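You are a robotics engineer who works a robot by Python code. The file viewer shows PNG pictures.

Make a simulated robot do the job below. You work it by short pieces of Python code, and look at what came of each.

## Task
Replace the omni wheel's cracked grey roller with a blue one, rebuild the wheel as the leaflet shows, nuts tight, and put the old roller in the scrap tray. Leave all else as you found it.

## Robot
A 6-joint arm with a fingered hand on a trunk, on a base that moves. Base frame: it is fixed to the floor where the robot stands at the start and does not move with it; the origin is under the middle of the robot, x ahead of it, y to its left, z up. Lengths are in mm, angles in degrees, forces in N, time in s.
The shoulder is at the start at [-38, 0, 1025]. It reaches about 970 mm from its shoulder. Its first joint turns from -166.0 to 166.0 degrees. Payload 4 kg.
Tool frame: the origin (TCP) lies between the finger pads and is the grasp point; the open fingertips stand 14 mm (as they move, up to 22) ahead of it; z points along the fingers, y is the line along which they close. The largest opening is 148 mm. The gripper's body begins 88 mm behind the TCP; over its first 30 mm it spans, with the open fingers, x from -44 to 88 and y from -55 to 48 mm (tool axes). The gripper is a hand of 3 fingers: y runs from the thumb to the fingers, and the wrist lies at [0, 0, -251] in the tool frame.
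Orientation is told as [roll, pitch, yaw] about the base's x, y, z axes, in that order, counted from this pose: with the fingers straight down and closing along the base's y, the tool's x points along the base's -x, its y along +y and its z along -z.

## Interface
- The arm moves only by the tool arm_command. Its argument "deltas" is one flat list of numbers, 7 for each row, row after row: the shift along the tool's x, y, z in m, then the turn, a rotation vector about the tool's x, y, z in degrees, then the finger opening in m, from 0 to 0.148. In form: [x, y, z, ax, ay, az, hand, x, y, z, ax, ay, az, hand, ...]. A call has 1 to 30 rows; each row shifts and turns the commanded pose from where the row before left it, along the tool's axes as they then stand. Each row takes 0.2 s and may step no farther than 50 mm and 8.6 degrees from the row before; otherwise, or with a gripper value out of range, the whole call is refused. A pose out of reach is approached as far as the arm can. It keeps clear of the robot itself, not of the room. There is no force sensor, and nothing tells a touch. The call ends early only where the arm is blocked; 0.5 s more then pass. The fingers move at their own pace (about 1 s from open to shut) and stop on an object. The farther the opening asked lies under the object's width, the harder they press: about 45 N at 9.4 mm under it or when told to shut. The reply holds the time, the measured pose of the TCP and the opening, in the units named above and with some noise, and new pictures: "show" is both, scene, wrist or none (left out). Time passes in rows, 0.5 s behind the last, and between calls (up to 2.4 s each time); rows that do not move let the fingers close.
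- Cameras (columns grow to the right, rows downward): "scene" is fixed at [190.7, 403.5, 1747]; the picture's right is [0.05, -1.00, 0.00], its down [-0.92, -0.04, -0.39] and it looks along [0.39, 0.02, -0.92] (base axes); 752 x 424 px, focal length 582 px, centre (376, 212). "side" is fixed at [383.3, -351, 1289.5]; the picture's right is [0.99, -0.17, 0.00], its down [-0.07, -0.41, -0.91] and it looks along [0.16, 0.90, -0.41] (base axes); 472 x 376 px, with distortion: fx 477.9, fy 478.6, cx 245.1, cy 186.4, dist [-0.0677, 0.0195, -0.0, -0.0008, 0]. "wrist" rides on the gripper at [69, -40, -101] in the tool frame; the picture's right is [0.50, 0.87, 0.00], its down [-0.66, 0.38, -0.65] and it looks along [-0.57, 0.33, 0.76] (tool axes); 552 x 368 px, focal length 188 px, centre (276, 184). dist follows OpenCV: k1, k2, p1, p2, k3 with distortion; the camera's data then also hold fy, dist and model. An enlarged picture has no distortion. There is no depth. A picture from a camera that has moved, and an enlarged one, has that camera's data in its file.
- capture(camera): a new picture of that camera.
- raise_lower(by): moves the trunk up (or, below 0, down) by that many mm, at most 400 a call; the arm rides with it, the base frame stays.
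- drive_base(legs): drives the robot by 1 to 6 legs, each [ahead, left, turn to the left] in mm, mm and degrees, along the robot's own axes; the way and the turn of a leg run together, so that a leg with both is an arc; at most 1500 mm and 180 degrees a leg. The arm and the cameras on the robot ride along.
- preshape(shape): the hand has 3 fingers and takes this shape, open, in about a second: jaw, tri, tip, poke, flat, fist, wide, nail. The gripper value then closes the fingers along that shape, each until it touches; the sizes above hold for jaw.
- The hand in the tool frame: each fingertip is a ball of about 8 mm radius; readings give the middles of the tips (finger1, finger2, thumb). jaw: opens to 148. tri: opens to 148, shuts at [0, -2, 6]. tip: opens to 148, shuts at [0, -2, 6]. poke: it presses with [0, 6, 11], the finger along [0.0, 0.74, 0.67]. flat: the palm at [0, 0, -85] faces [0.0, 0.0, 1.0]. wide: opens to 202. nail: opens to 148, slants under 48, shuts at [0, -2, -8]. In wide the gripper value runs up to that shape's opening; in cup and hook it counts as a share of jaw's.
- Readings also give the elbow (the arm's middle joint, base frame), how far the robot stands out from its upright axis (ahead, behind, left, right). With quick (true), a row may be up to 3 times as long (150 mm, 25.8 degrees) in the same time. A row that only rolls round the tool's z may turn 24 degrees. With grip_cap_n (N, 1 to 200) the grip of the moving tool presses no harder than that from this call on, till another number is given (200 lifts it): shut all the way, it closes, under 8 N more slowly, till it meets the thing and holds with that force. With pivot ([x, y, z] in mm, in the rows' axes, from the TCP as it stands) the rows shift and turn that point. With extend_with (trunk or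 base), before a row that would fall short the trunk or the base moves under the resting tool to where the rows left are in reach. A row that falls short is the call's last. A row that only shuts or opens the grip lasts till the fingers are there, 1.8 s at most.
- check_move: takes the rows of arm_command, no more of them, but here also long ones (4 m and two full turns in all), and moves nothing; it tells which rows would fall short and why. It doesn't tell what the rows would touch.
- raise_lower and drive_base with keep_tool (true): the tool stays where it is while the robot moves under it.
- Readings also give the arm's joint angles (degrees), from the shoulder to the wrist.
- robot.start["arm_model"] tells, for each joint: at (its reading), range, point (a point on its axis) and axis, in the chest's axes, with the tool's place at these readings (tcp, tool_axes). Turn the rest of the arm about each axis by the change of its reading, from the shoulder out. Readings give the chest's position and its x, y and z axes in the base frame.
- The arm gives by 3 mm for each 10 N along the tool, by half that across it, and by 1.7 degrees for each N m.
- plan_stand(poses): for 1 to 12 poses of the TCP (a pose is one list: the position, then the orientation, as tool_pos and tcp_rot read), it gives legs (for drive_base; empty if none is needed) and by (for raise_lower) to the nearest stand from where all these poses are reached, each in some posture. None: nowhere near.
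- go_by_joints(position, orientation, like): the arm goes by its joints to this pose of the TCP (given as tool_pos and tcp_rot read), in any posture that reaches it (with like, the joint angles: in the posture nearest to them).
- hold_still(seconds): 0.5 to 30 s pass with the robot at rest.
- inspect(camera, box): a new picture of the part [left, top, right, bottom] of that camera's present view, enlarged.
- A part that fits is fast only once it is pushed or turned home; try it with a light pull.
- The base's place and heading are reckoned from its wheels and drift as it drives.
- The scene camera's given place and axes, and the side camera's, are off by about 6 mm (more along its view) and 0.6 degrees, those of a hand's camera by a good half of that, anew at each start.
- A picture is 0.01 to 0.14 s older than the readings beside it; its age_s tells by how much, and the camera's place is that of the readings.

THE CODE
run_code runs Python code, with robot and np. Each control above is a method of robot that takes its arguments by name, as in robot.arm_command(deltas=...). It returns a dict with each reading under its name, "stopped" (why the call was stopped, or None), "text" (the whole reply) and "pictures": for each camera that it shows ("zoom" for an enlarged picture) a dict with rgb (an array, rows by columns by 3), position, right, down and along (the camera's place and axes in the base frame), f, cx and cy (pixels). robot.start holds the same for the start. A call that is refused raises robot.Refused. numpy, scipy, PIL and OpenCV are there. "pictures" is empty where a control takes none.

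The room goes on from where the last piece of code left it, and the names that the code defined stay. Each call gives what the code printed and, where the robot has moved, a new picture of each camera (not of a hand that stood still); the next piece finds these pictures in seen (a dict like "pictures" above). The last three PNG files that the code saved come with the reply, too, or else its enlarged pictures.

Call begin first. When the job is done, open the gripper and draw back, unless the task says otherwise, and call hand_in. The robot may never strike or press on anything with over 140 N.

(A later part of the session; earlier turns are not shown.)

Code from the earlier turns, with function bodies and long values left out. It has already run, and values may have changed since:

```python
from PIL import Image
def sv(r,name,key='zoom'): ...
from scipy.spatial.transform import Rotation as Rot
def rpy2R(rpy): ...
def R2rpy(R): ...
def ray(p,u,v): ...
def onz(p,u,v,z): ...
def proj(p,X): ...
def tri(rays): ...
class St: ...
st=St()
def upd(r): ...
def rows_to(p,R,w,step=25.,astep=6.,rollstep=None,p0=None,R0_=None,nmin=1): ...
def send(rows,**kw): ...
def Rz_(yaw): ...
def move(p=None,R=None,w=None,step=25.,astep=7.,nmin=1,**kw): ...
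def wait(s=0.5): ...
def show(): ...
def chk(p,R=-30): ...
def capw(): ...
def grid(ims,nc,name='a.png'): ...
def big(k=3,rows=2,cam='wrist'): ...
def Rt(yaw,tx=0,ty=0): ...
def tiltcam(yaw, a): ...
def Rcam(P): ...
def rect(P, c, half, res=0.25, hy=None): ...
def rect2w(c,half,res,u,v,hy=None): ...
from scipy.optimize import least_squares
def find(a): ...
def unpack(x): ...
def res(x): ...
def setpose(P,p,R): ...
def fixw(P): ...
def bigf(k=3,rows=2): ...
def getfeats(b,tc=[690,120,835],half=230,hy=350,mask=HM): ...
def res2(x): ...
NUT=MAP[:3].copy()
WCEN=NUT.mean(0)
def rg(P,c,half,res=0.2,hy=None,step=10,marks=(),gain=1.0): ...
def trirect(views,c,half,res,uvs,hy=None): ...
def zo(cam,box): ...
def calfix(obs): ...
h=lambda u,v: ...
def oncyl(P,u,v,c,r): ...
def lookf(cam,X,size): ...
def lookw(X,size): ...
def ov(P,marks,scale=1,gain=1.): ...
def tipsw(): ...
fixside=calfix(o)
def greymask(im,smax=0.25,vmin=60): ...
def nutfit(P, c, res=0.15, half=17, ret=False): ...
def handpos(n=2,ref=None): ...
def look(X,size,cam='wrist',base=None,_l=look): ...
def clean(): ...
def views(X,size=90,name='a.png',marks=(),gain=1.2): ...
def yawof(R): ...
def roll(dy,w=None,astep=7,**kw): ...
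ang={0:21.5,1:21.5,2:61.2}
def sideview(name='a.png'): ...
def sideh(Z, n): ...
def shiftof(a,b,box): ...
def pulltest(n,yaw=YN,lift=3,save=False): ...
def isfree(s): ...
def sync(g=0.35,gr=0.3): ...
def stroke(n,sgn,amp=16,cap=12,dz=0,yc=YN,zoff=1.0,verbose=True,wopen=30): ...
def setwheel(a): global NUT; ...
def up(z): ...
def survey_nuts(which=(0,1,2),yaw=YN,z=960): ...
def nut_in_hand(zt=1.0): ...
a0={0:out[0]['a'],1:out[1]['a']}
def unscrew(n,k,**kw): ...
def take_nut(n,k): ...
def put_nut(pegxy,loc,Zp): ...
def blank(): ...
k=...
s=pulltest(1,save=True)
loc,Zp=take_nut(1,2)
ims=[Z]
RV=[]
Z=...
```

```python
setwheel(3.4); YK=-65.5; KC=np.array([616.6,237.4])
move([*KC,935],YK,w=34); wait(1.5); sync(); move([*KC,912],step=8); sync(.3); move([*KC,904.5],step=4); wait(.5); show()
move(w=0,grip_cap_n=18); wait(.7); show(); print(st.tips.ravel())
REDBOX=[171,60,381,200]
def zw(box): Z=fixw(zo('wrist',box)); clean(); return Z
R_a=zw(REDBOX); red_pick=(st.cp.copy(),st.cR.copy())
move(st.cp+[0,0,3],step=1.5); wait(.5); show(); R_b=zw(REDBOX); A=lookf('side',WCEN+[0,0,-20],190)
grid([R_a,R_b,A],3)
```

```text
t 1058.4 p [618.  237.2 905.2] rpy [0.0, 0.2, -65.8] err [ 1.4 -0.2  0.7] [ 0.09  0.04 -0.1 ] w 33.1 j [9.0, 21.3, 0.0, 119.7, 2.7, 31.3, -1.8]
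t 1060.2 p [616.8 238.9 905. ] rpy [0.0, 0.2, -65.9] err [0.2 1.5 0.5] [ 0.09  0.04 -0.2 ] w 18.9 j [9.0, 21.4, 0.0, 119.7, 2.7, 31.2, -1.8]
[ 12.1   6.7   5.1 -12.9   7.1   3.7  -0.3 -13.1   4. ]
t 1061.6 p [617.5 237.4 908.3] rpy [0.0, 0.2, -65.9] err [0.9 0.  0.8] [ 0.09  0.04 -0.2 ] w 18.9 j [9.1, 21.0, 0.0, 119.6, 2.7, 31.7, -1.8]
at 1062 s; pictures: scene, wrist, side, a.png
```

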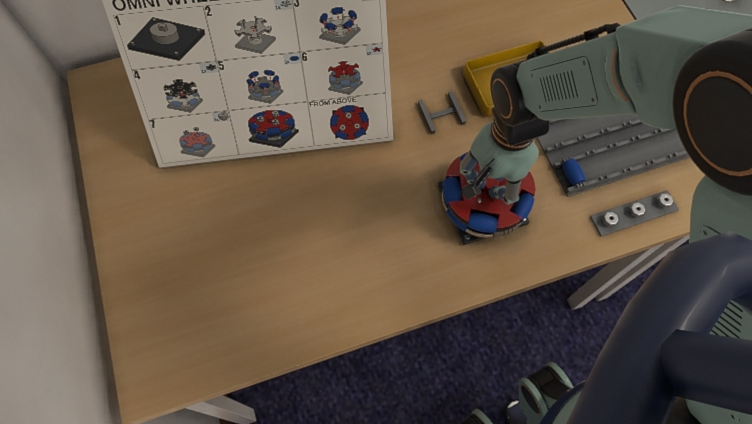

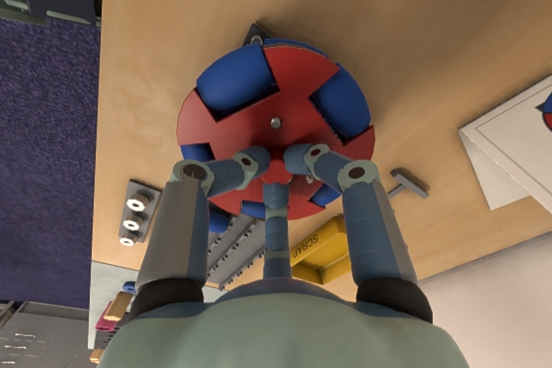

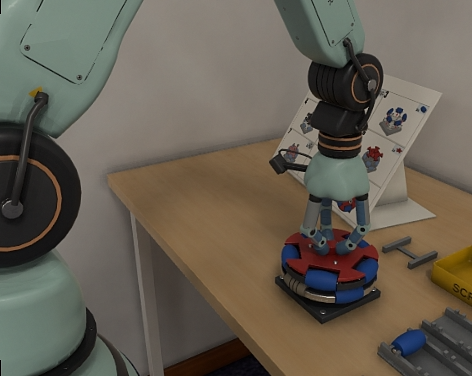

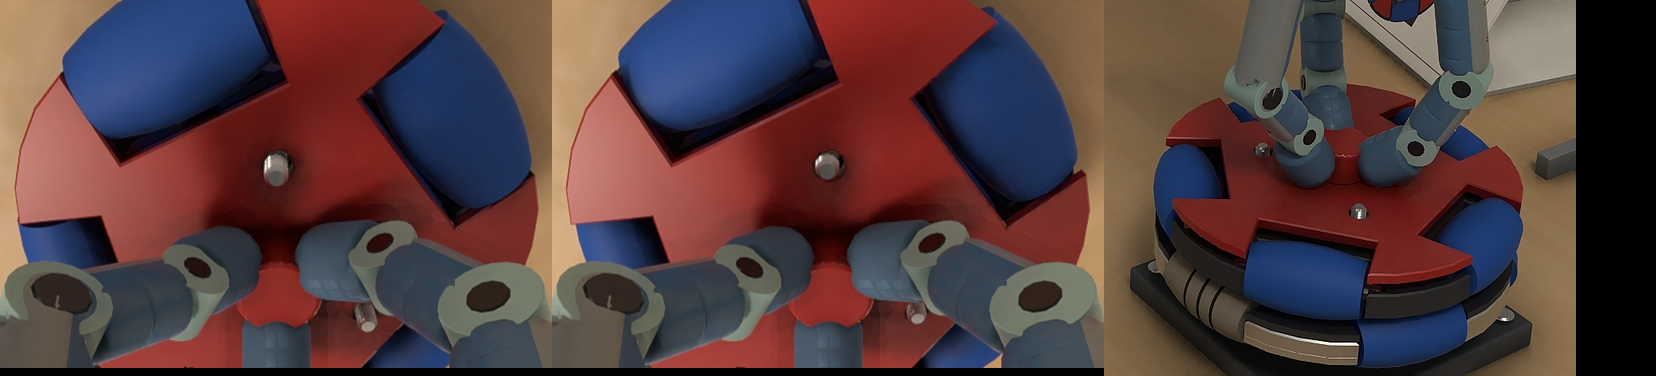

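```python
move(red_pick[0],step=1.5); move(w=34); wait(.5); sync(.5); print(st.tips.ravel())
for z in (903.5,902.5):
    move([*KC,z],step=1); wait(.5); show(); print(st.tips.ravel())
move(w=0,grip_cap_n=11); wait(.7); show(); print(st.tips.ravel())
R_a=zw(REDBOX); red_pick=(st.cp.copy(),st.cR.copy())
move(st.cp+[0,0,3],step=1.5); wait(1.5); show();print(st.tips.ravel()); R_b=zw(REDBOX); A=lookf('side',WCEN+[0,0,-5],90)
grid([R_a,R_b,A],3)
```

```text
[ 21.9  12.7   5.7 -20.5  11.4   6.5  -0.1 -25.1   6.6]
t 1064.7 p [617.  237.1 903.6] rpy [0.0, 0.2, -65.9] err [ 0.4 -0.3  0.1] [ 0.06  0.03 -0.14] w 34.9 j [9.0, 21.3, 0.0, 119.7, 2.7, 31.2, -1.8]
[ 21.9  12.7   5.7 -20.5  11.4   6.5  -0.1 -25.1   6.6]
t 1065.6 p [617.1 237.  903.6] rpy [0.1, 0.1, -65.9] err [ 0.5 -0.4  1.1] [ 0.01 -0.1  -0.14] w 34.2 j [9.0, 21.3, 0.0, 119.8, 2.5, 31.1, -1.6]
[ 21.9  12.7   5.7 -20.6  12.1   6.4  -0.1 -25.1   6.6]
t 1067.8 p [615.3 238.5 903.2] rpy [0.0, 0.2, -65.9] err [-1.3  1.1  0.7] [ 0.06  0.03 -0.14] w 20.2 j [9.0, 21.4, 0.0, 119.8, 2.7, 31.0, -1.9]
[ 11.5   7.2   4.  -13.4   7.2   3.7  -0.1 -14.3   4.3]
t 1070.0 p [616.8 236.4 905.6] rpy [0.0, 0.2, -65.9] err [ 0.2 -1.   0.1] [ 0.06  0.03 -0.14] w 19.5 j [9.1, 21.1, 0.0, 119.8, 2.7, 31.3, -1.9]
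[ 11.5   7.2   4.  -11.8   7.1   5.2  -0.1 -14.3   4.3]
at 1070 s; pictures: scene, wrist, side, a.png
```

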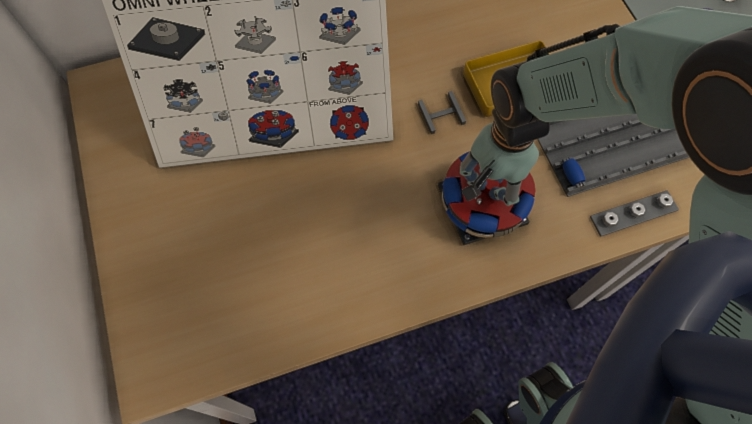

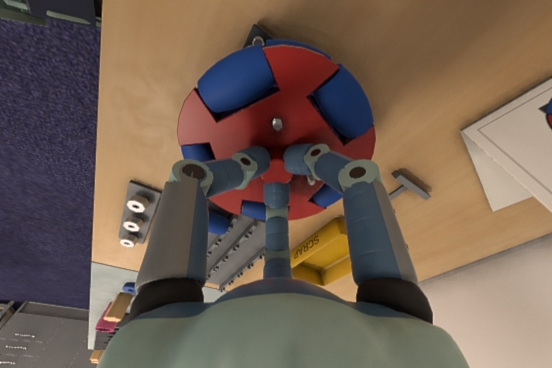

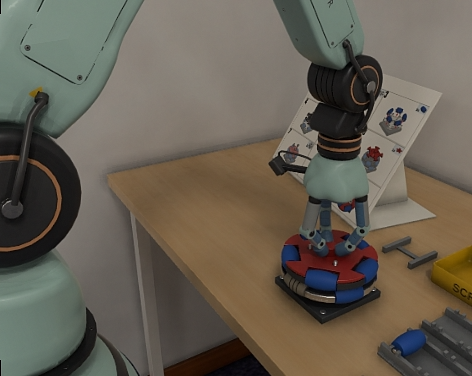

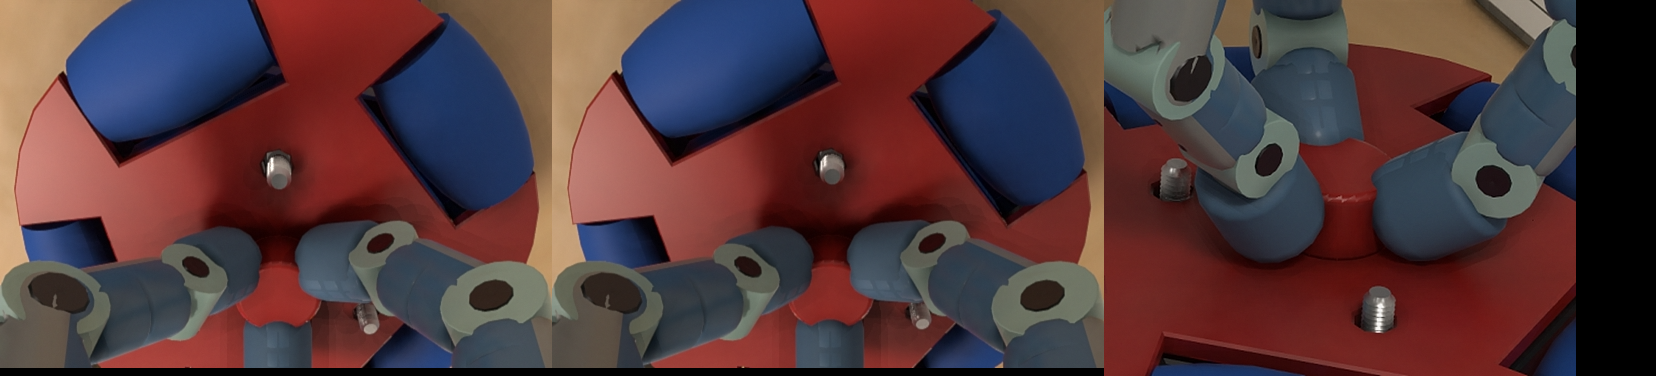

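```python
for i in range(3):
    move(st.cp+[0,0,2.5]); move(st.cp+[0,0,-2.5])
wait(2); R_c=zw(REDBOX); print(shiftof(R_b['rgb'],R_c['rgb'],(30,205,125,235)),shiftof(R_b['rgb'],R_c['rgb'],(100,140,140,175)),st.tips.ravel())
move(st.cp+[0,0,10],step=2); move(st.cp+[0,0,20],step=5); wait(.5); R_d=zw(REDBOX); print(shiftof(R_b['rgb'],R_d['rgb'],(30,205,125,235)),st.tips.ravel()); show()
A=lookf('side',WCEN+[0,0,-5],190); grid([R_c,R_d,A],3)
```

```text
(1, 1, 0.98) (0, 1, 1.0) [ 11.5   7.2   4.  -12.1   6.3   5.3  -0.1 -14.3   4.3]
(7, -2, 0.52) [ 11.5   7.2   4.  -12.1   6.3   5.3  -0.1 -14.3   4.3]
t 1077.9 p [616.8 237.5 936.2] rpy [0.0, 0.2, -65.9] err [0.2 0.1 0.7] [ 0.06  0.03 -0.14] w 19.3 j [9.2, 17.5, 0.0, 119.0, 2.4, 35.8, -1.6]
at 1078 s; pictures: scene, wrist, side, a.png
```

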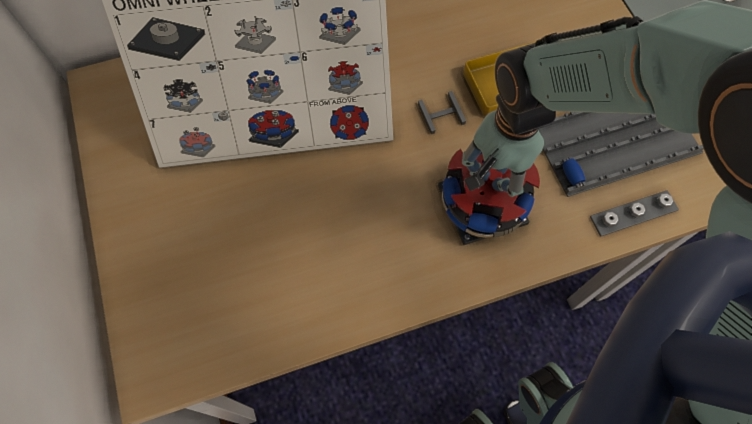

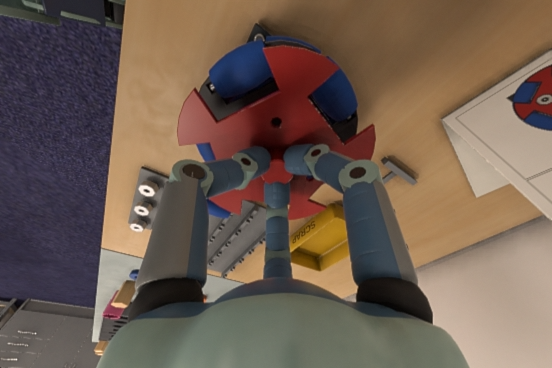

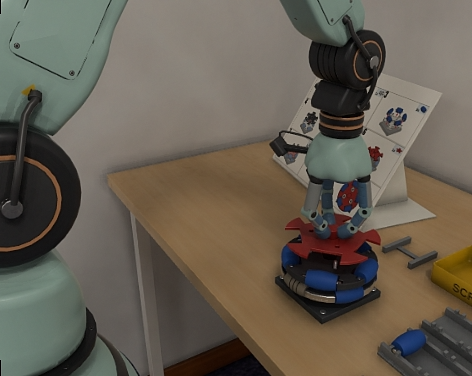

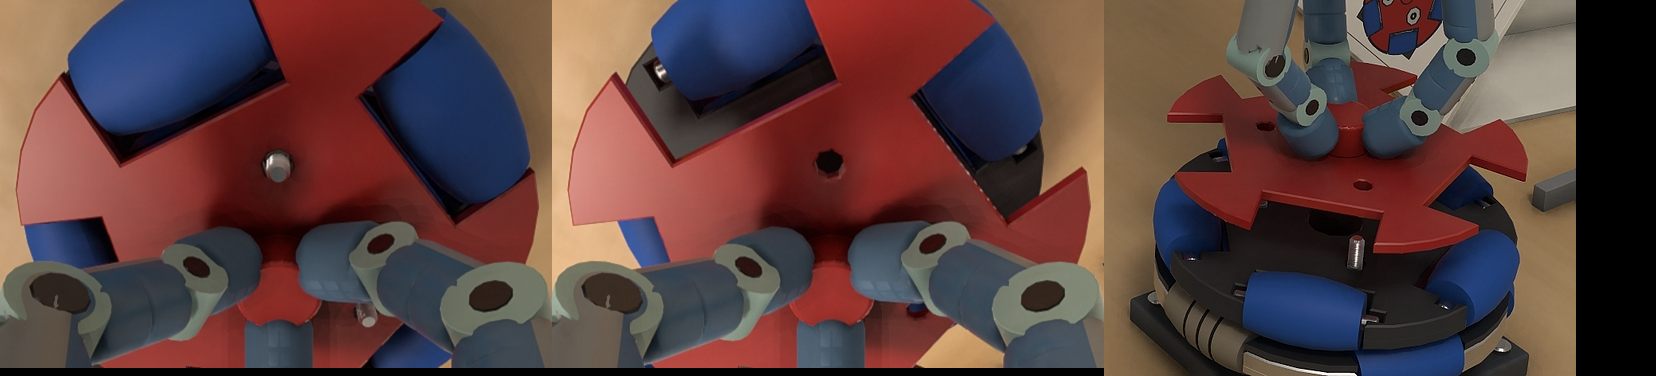

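```python
REDP=np.array([545.,425]); print(chk([*REDP,838],st.cR))
move([*REDP,936],step=12); move([*REDP,855],step=10); wait(.5); sync(); show()
R0_=zw(REDBOX); ims=[]
for z in (845,842,840,838.5):
    move([*REDP,z],step=2); wait(.5); Rz=zw(REDBOX); print(z,st.p-st.cp,shiftof(R0_['rgb'],Rz['rgb'],(255,145,300,185)),st.tips[:,2]); ims.append(lookf('side',[*REDP,830],190))
grid(ims,2)
```

```text
every row is in reach
t 1084.5 p [543.9 425.2 855.9] rpy [0.0, 0.2, -65.9] err [-0.72  0.13  0.58] [ 0.04  0.02 -0.1 ] w 19.3 j [-15.7, 33.0, 0.0, 108.3, -3.8, 31.1, 28.2]
845 [ 0.3 -0.3  1.1] (0, 0, 0.95) [4.  5.3 4.3]
842 [-1.   0.6  1. ] (0, 1, 0.94) [4.  5.3 4.3]
840 [-0.9  1.4  1.4] (-2, 0, 0.92) [4.  4.7 4.3]
838.5 [-0.5 -0.6  0.5] (-3, 0, 0.92) [4.4 4.7 4.3]
at 1090 s; pictures: scene, wrist, side, a.png
```

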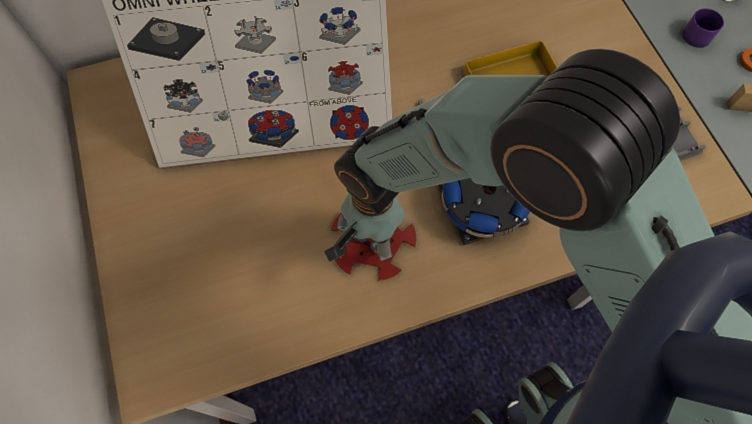

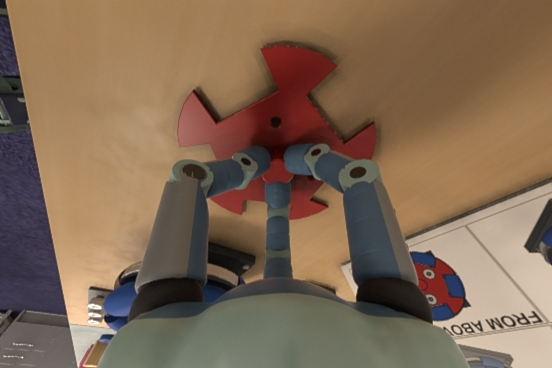

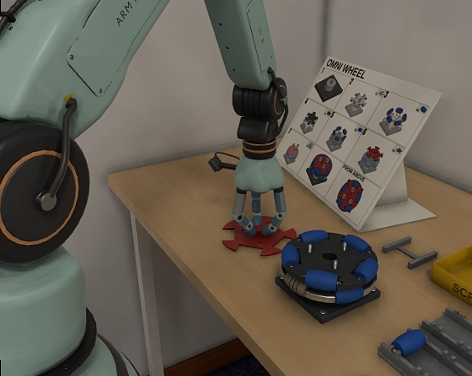

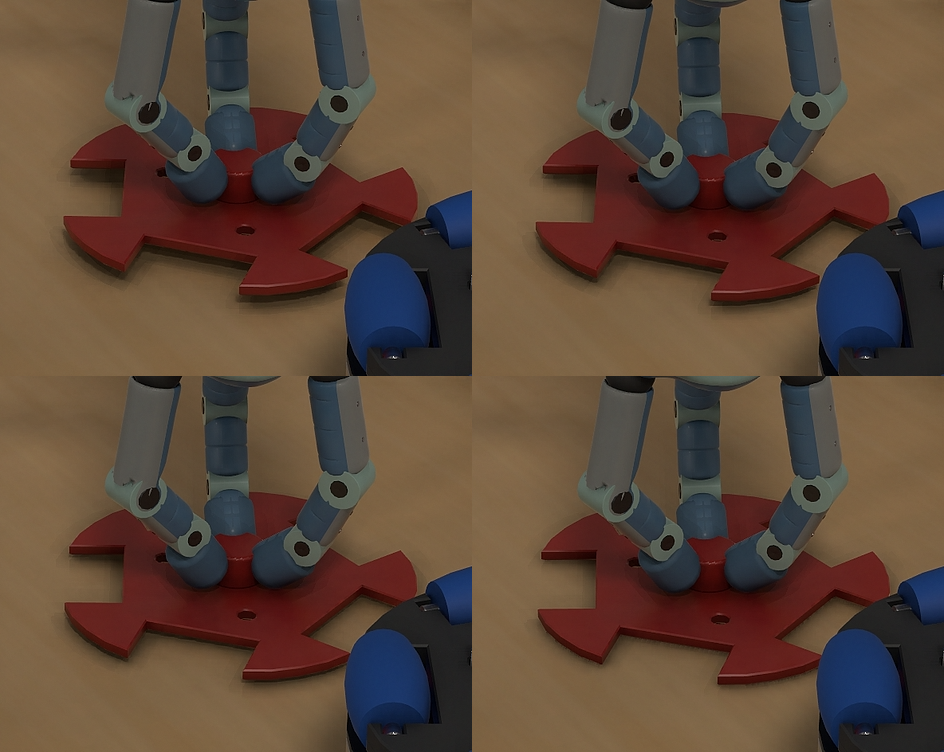

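```python
move([*REDP,837.5],step=1); wait(.5); show(); red_put=(st.cp.copy(),st.cR.copy())
move(w=34); wait(.5); show(); move(st.cp+[0,0,30],step=6); wait(.5); sync(); REDV=lookw([*REDP,824],180)
up(960); BV=[]
for yaw in (-125,-65,-5,55):
    move([WCEN[0],WCEN[1],935],yaw,w=148); wait(.7); sync(); BV.append(lookw(WCEN+[0,0,-25],215))
grid([ov(b,[],1.4,1.7) for b in BV],2,'a.png')
move([WCEN[0],WCEN[1],1040],-30); wait(.5)
A=lookf('side',WCEN+[0,0,-35],175); Image.fromarray(ov(A,[],2,1.8)).save('b.png'); grid([REDV],1,'c.png')
```

```text
t 1090.6 p [544.5 424.4 838.8] rpy [0.1, 0.2, -65.8] err [-0.5 -0.6  1.3] [ 0.08 -0.07  0.  ] w 19.0 j [-15.6, 35.0, 0.0, 108.2, -4.0, 29.2, 28.3]
t 1092.4 p [545.4 424.8 838.7] rpy [0.0, 0.2, -65.9] err [ 0.4 -0.2  1.2] [ 0.04  0.02 -0.1 ] w 29.0 j [-15.5, 35.1, 0.0, 108.1, -4.0, 29.2, 28.4]
at 1111 s; pictures: scene, wrist, side, a.png, b.png, c.png
```

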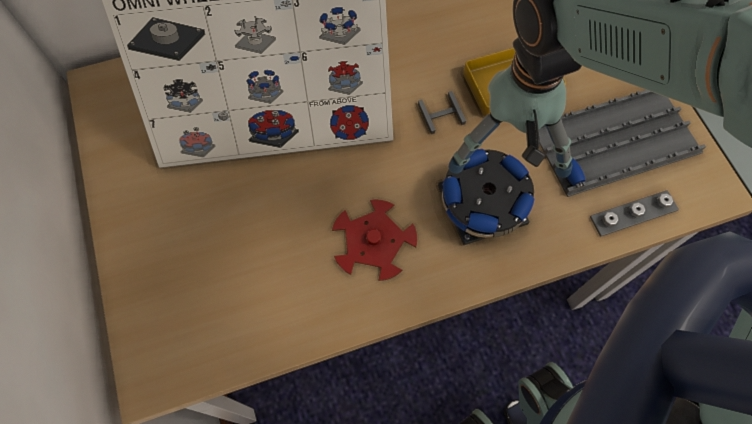

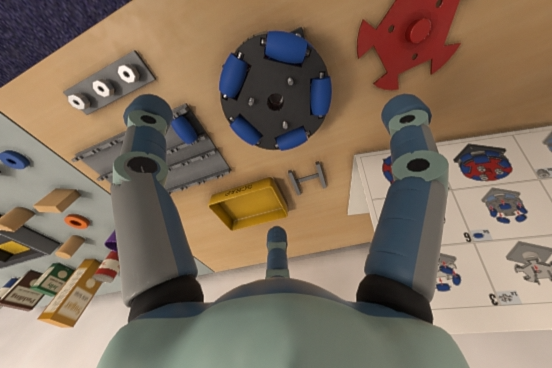

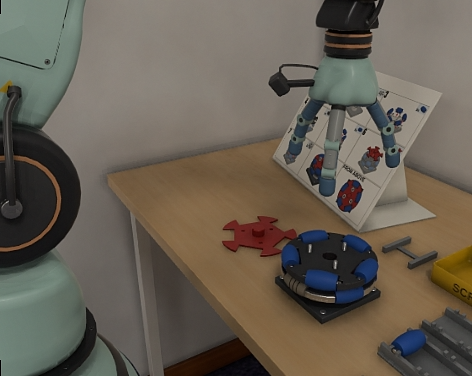

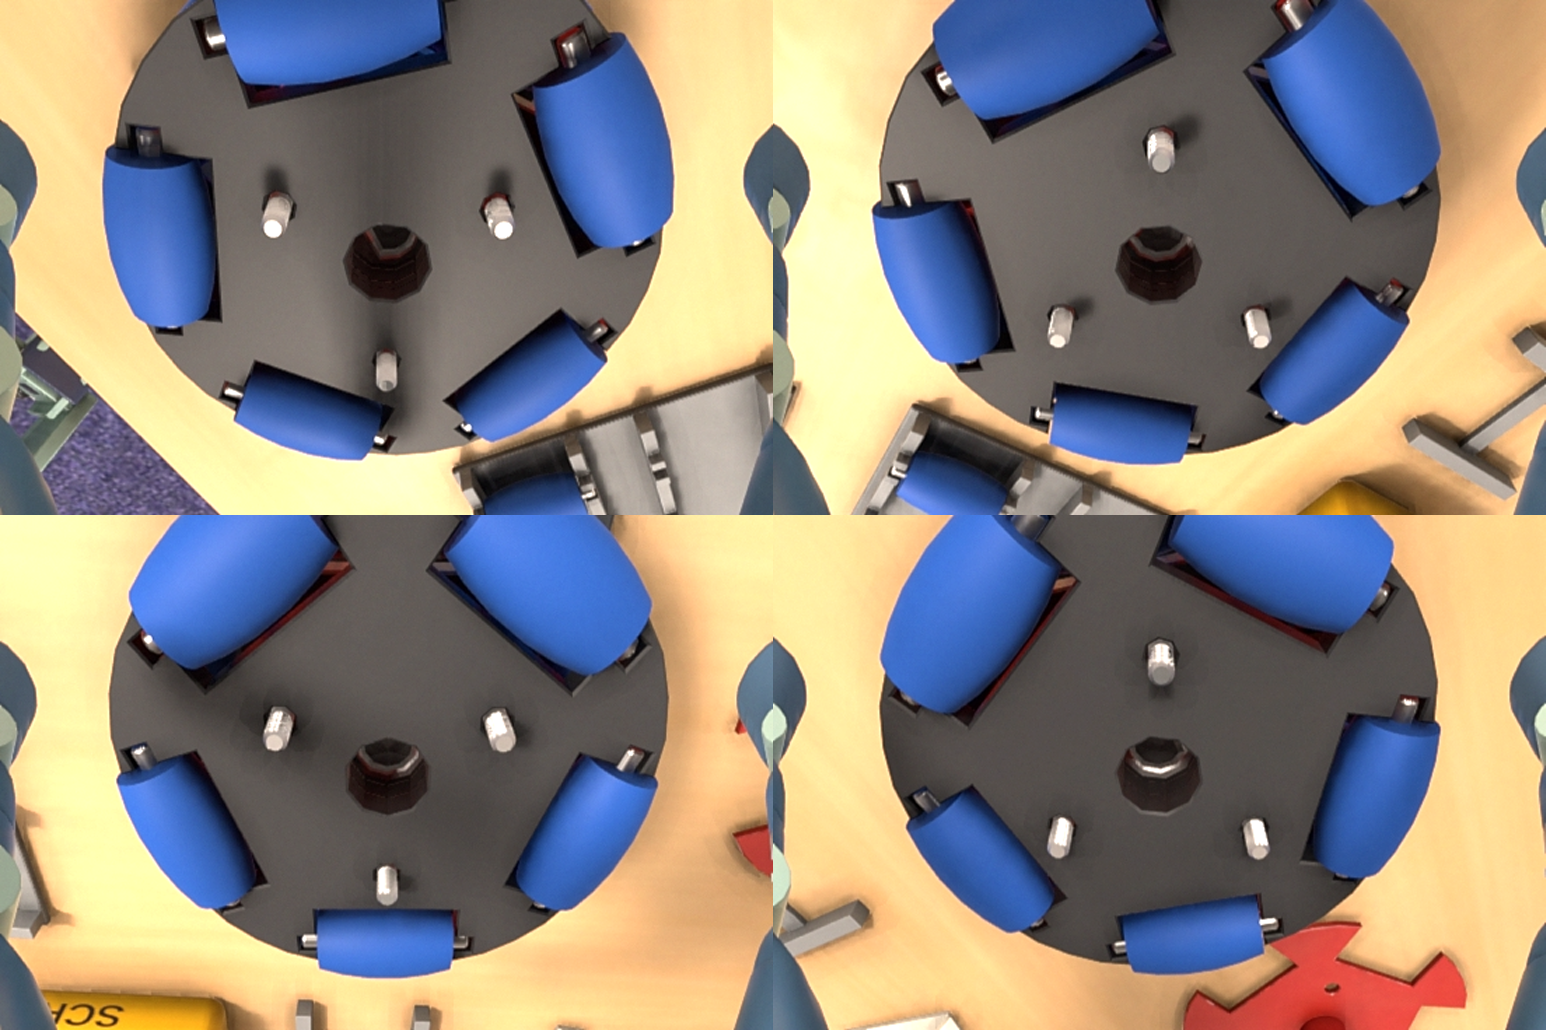

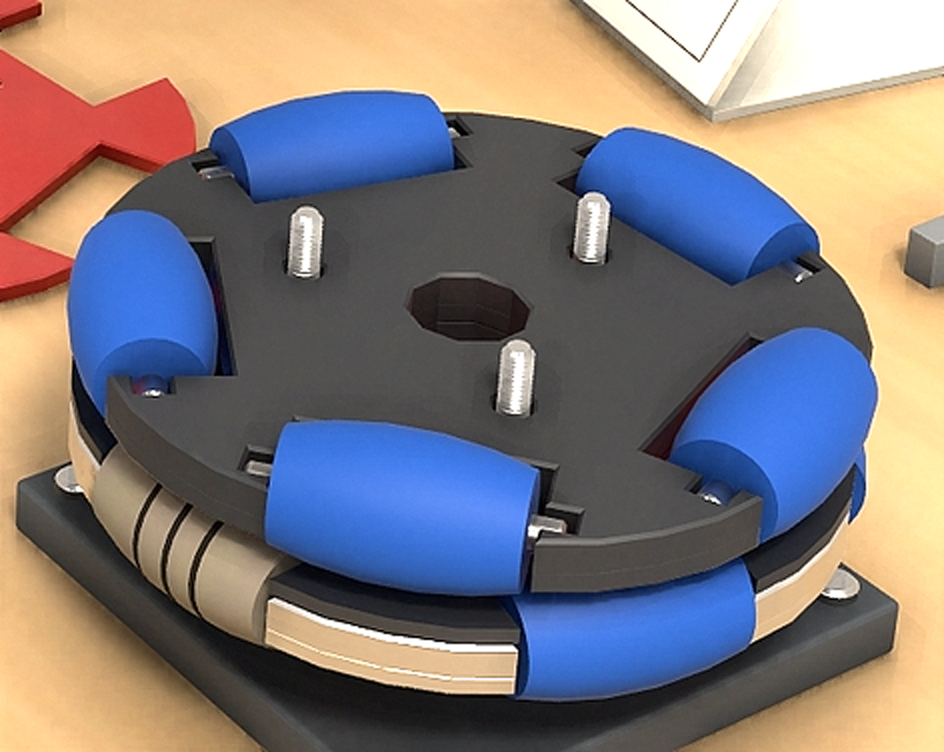

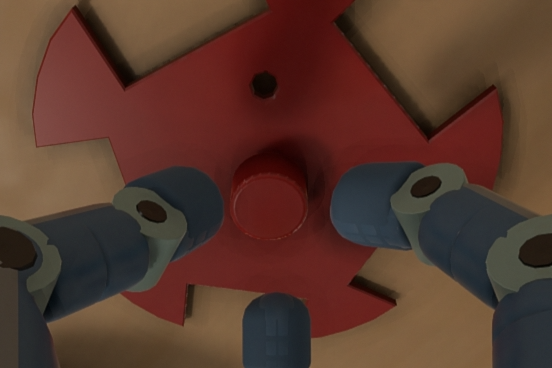

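```python
move([560,230,1020],7); r=upd(robot.preshape(shape='wide')); print(r['text'][:330]); ims=[]; WT={}
for w in [202,190,178,166,150,135,120,105]:
    move(w=w); wait(1.2); rr=np.linalg.norm(st.tips[:,:2],axis=1); WT[w]=(rr.mean(),st.tips[:,2].mean()); print(w,st.w,rr,st.tips[:,2])
    if w in (202,178,150,120):
        t=tipsw(); Z=lookf('side',t[0]+[0,0,25],130); ims.append(ov(Z,[(*t[0],8)]))
grid(ims,2)
```

```text
time: 1113.1
tool_pos: [560.6, 229.4, 1020.2]
tcp_rot: [0.0, 0.0, 6.7]
grip_width: 201.6
shape: wide
fingertips: [[95.3, 54.8, -11.0], [-94.8, 55.3, -11.2], [-0.3, -108.9, -12.5]]
joint angles: [6.6, 2.0, 0.0, 124.5, 1.3, 45.9, -70.6]
elbow: [317.3, 108.3, 1485.2]
trunk travel left (down, up): [-272.0, 45.0]
robot x, y, heading:
202 201.9 [110.06 109.56 108.9 ] [-12.2 -11.5 -14.5]
190 189.9 [103.23 103.74 102.7 ] [-8.6 -7.7 -9.6]
178 178.2 [96.85 97.43 97.4 ] [-4.  -4.  -4.3]
166 165.1 [90.17 90.97 91.2 ] [1.7 0.  0.9]
150 148.1 [83.3  82.51 82.6 ] [4.9 5.3 5.6]
135 134.1 [74.63 74.78 75.7 ] [6.6 6.2 5. ]
120 118.0 [67.85 68.71 67.5 ] [6.2 6.2 5.1]
105 104.2 [60.49 60.91 60.5 ] [6.  6.5 6.5]
at 1132 s; pictures: scene, wrist, side, a.png
```

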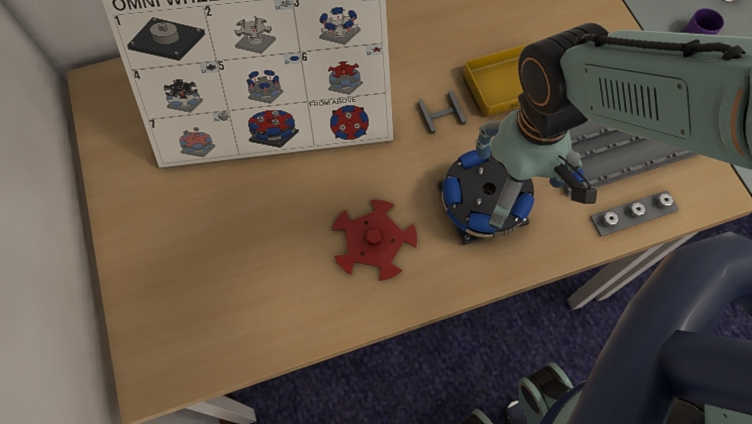

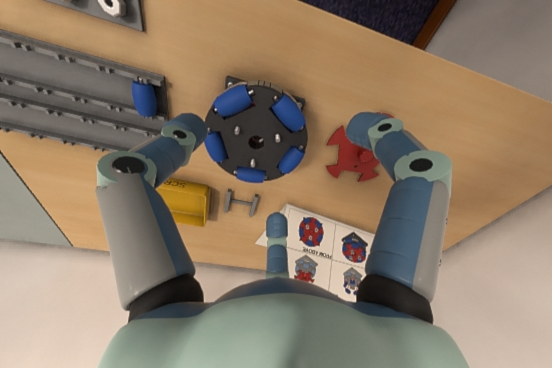

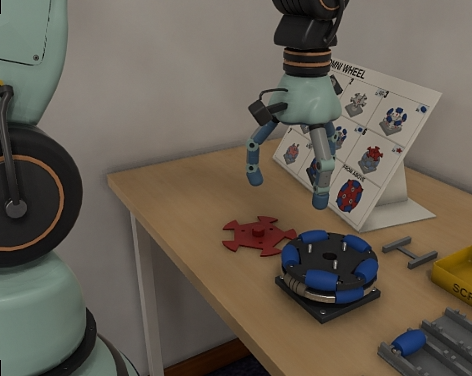

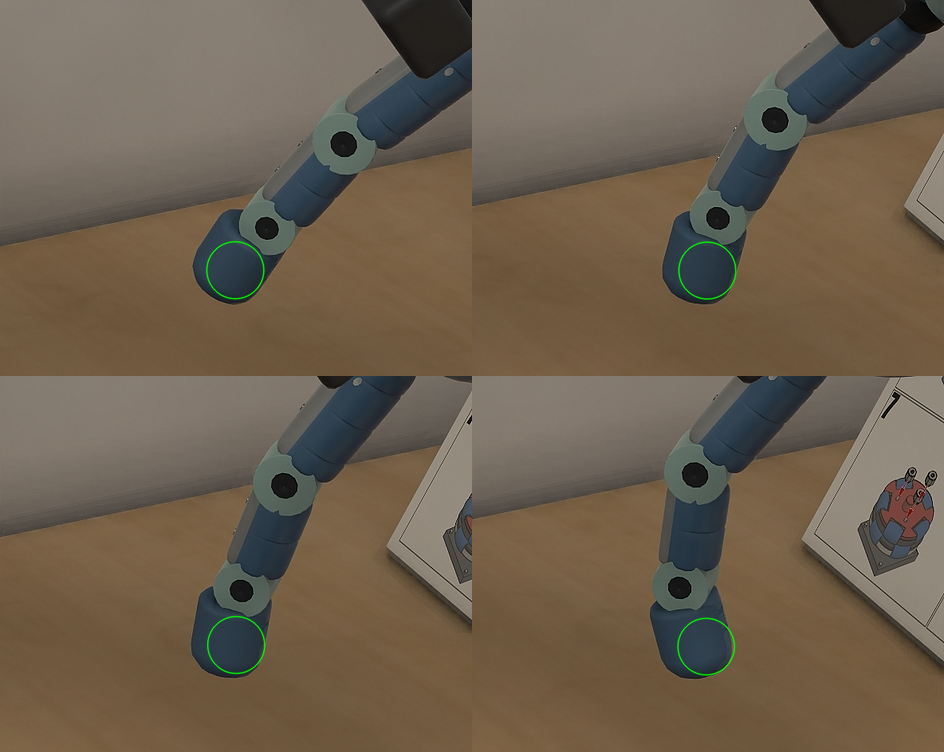

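```python
def studtiles(Z,z=896.5,pts=None,half=6,res=0.06):
    pts=NUT if pts is None else pts
    return [rg(Z,[p[0],p[1],z],half,res,step=2,marks=[(p[0],p[1],z,1.9)],gain=1.2) for p in pts]
grid(sum([studtiles(b) for b in BV],[]),6,'a.png')
def polar(a,r,z,c=None):
    c=WCEN if c is None else c
    return np.array([c[0]+r*np.cos(np.radians(a)),c[1]+r*np.sin(np.radians(a)),z])
mk=[polar(24.5+72*k+s*18.4,73,885) for k in range(5) for s in(-1,1)]+[(WCEN[0],WCEN[1],885,73),(WCEN[0],WCEN[1],885,11)]
grid([rg(b,[WCEN[0],WCEN[1],885],80,0.22,marks=mk,gain=1.6) for b in (BV[0],BV[2])],2,'b.png')
```

```text
at 1132 s; pictures: a.png, b.png
```

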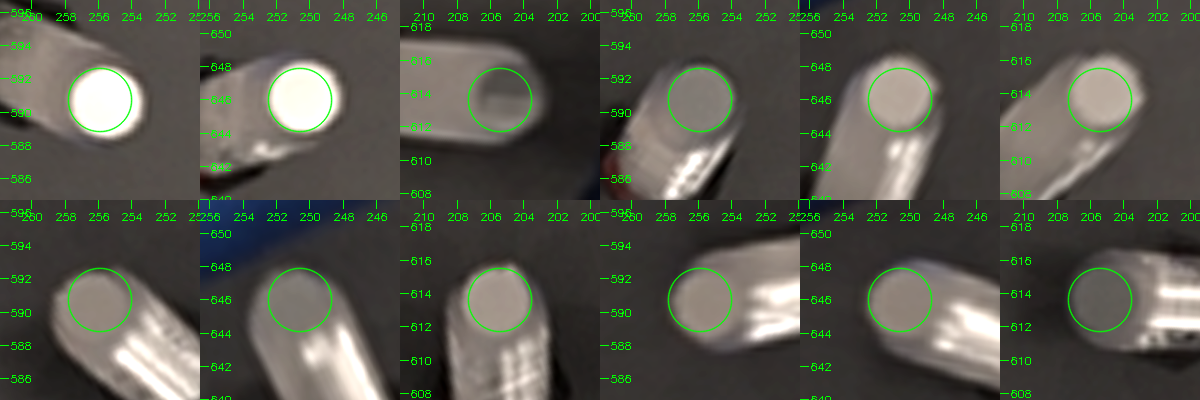

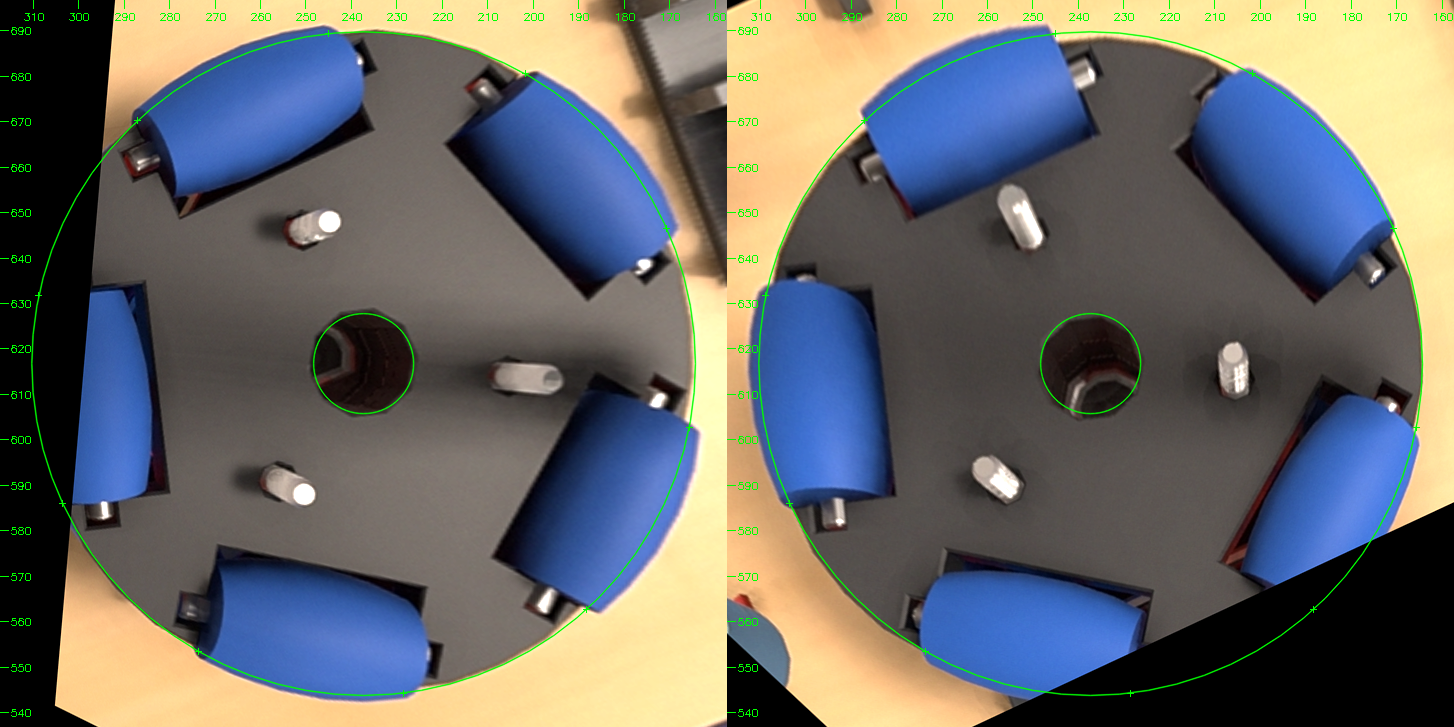

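```python
rtab=np.array([60,75,83,91,97.2,103.2,109.6]); ztab=np.array([6.2,6,5.3,0.8,-4.1,-8.6,-12.5])
zr=lambda r:np.interp(r,rtab,ztab)
def plategrasp(c,wa,zc,thc=132.5,Rb=79):
    az=wa-36; u=np.array([np.cos(np.radians(az)),np.sin(np.radians(az)),0]); v=np.array([-u[1],u[0],0])
    def pose(x):
        R=Rot.from_rotvec(v*x[2],degrees=True).as_matrix()@Rz_(az-30); p=np.array([c[0],c[1],0])+u*x[3]+[0,0,x[4]]; return p,R
    def tipsof(x):
        p,R=pose(x); r1,r2=x[0],x[1]
        return p+np.array([[.866*r2,.5*r2,zr(r2)],[-.866*r1,.5*r1,zr(r1)],[0,-r2,zr(r2)]])@R.T
    T=np.array([polar(az+thc,Rb,zc,c),polar(az,Rb,zc,c),polar(az-thc,Rb,zc,c)])
    s=least_squares(lambda x:(tipsof(x)-T).ravel(),[97,68,4,-18,zc]); print(s.x,s.cost); return (*pose(s.x),T)
gp,gR,gT=plategrasp(WCEN,24.5,879.0); print(gp,R2rpy(gR),gT); print(chk(gp,gR))
move(gp+[0,0,80],gR,w=202); wait(1.5); sync(); print(tipsw()-[0,0,80])
move(gp+[0,0,25],step=10); sync(); move(gp,step=5); wait(.5); show(); print(tipsw())
def polarof(P,c=None):
    c=WCEN if c is None else c; d=P-c; return np.stack([np.degrees(np.arctan2(d[:,1],d[:,0]))%360,np.hypot(d[:,0],d[:,1]),P[:,2]],1)
print(polarof(tipsw()))
A=lookf('side',WCEN+[0,0,-25],260); Bc=lookf('scene',WCEN+[0,0,-25],330); grid([ov(A,[],1.6,1.3),ov(Bc,[],1.2,1.3)],2)
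```

```text
[ 98.29  67.26   4.77 -19.35 882.28] 1.509082585804697e-06
[597.81 241.17 882.28] [ -2.39   4.13 -41.59] [[576.09 305.02 879.  ]
 [694.19 221.56 879.  ]
 [552.87 190.87 879.  ]]
every row is in reach
[[566.24 344.7  899.05]
 [705.6  218.38 885.11]
 [527.79 159.62 901.08]]
t 1139.0 p [597.  241.6 882.4] rpy [-2.6, 4.2, -41.6] err [-0.81  0.43  0.12] [-0.03  0.07  0.02] w 200.4 j [9.1, 24.6, 0.0, 119.4, 7.4, 32.6, -30.3]
[[564.26 345.24 898.25]
 [703.84 219.16 884.31]
 [526.13 160.1  900.28]]
[[115.95 120.03 898.25]
 [348.23  88.94 884.31]
 [220.42 119.07 900.28]]
at 1139 s; pictures: scene, wrist, side, a.png
```

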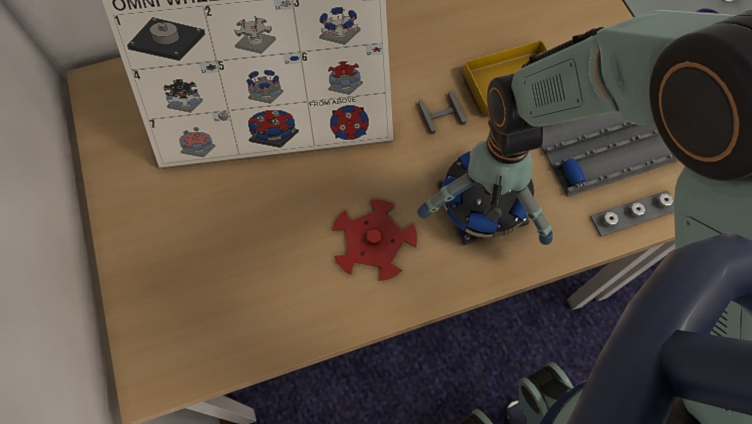

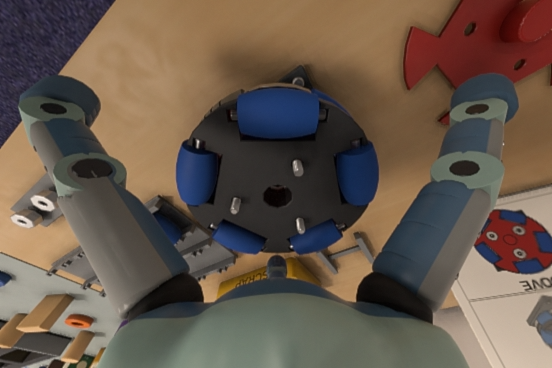

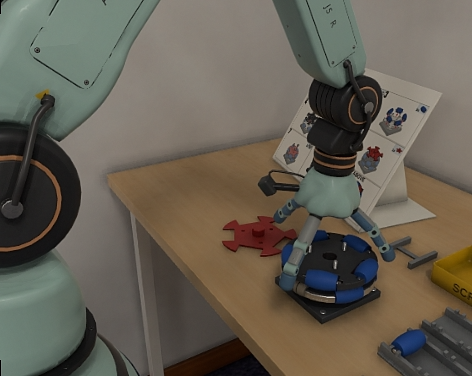

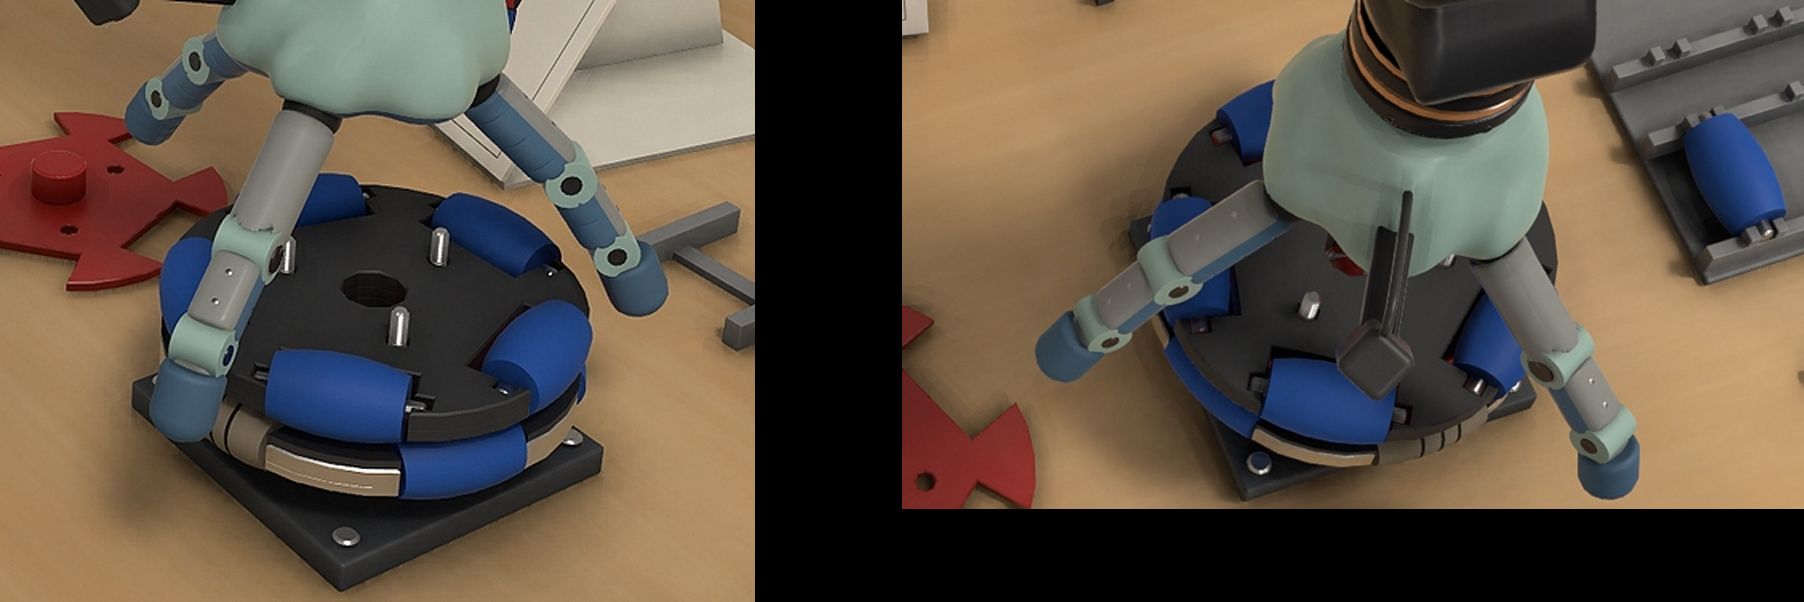

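```python
SB=[262,215,398,325]
def zs(box=SB): Z=fixside(zo('side',box)); clean(); return Z
S0=zs(); ims=[]
for w in (184,170,150,130):
    move(w=w,grip_cap_n=5); wait(.7); print(w,st.w,'e',st.p-st.cp,Rot.from_matrix(st.R@st.cR.T).as_rotvec(degrees=True),polarof(tipsw()).ravel(),np.linalg.norm(st.tips[:,:2],axis=1)); ims.append(zs())
    s=shiftof(S0['rgb'],ims[-1]['rgb'],(235,215,345,265)); print('   ',s)
    if max(abs(s[0]),abs(s[1]))>5: break
grid([ov(i,[],1.3,1.4) for i in ims],2)
```

```text
184 185.3 e [-0.81  0.43  0.12] [-0.03  0.07  0.02] [117.06 111.51 892.15 348.54  80.25 879.74 219.79 110.7  892.78] [100.23 100.34  99.9 ]
    (0, 0, 1.0)
170 169.8 e [ 2.09 -1.07  0.42] [-0.01 -0.35 -0.  ] [116.82 102.74 887.44 347.96  78.89 876.91 220.5  102.76 887.91] [93.77 96.14 92.8 ]
    (-1, 0, 1.0)
150 151.1 e [ 5.69 -1.57  2.52] [-0.04 -0.99 -0.13] [116.43  90.48 883.04 346.85  76.99 876.84 221.06  91.07 882.46] [83.12 90.78 83.1 ]
    (-1, 0, 0.99)
130 147.4 e [ 4.29 -0.67  2.02] [ 0.03 -0.92 -0.03] [117.3   82.44 879.45 348.67  77.38 877.47 219.51  85.17 879.94] [73.56 92.66 76.6 ]
    (-1, 0, 0.99)
at 1152 s; pictures: scene, wrist, side, a.png
```

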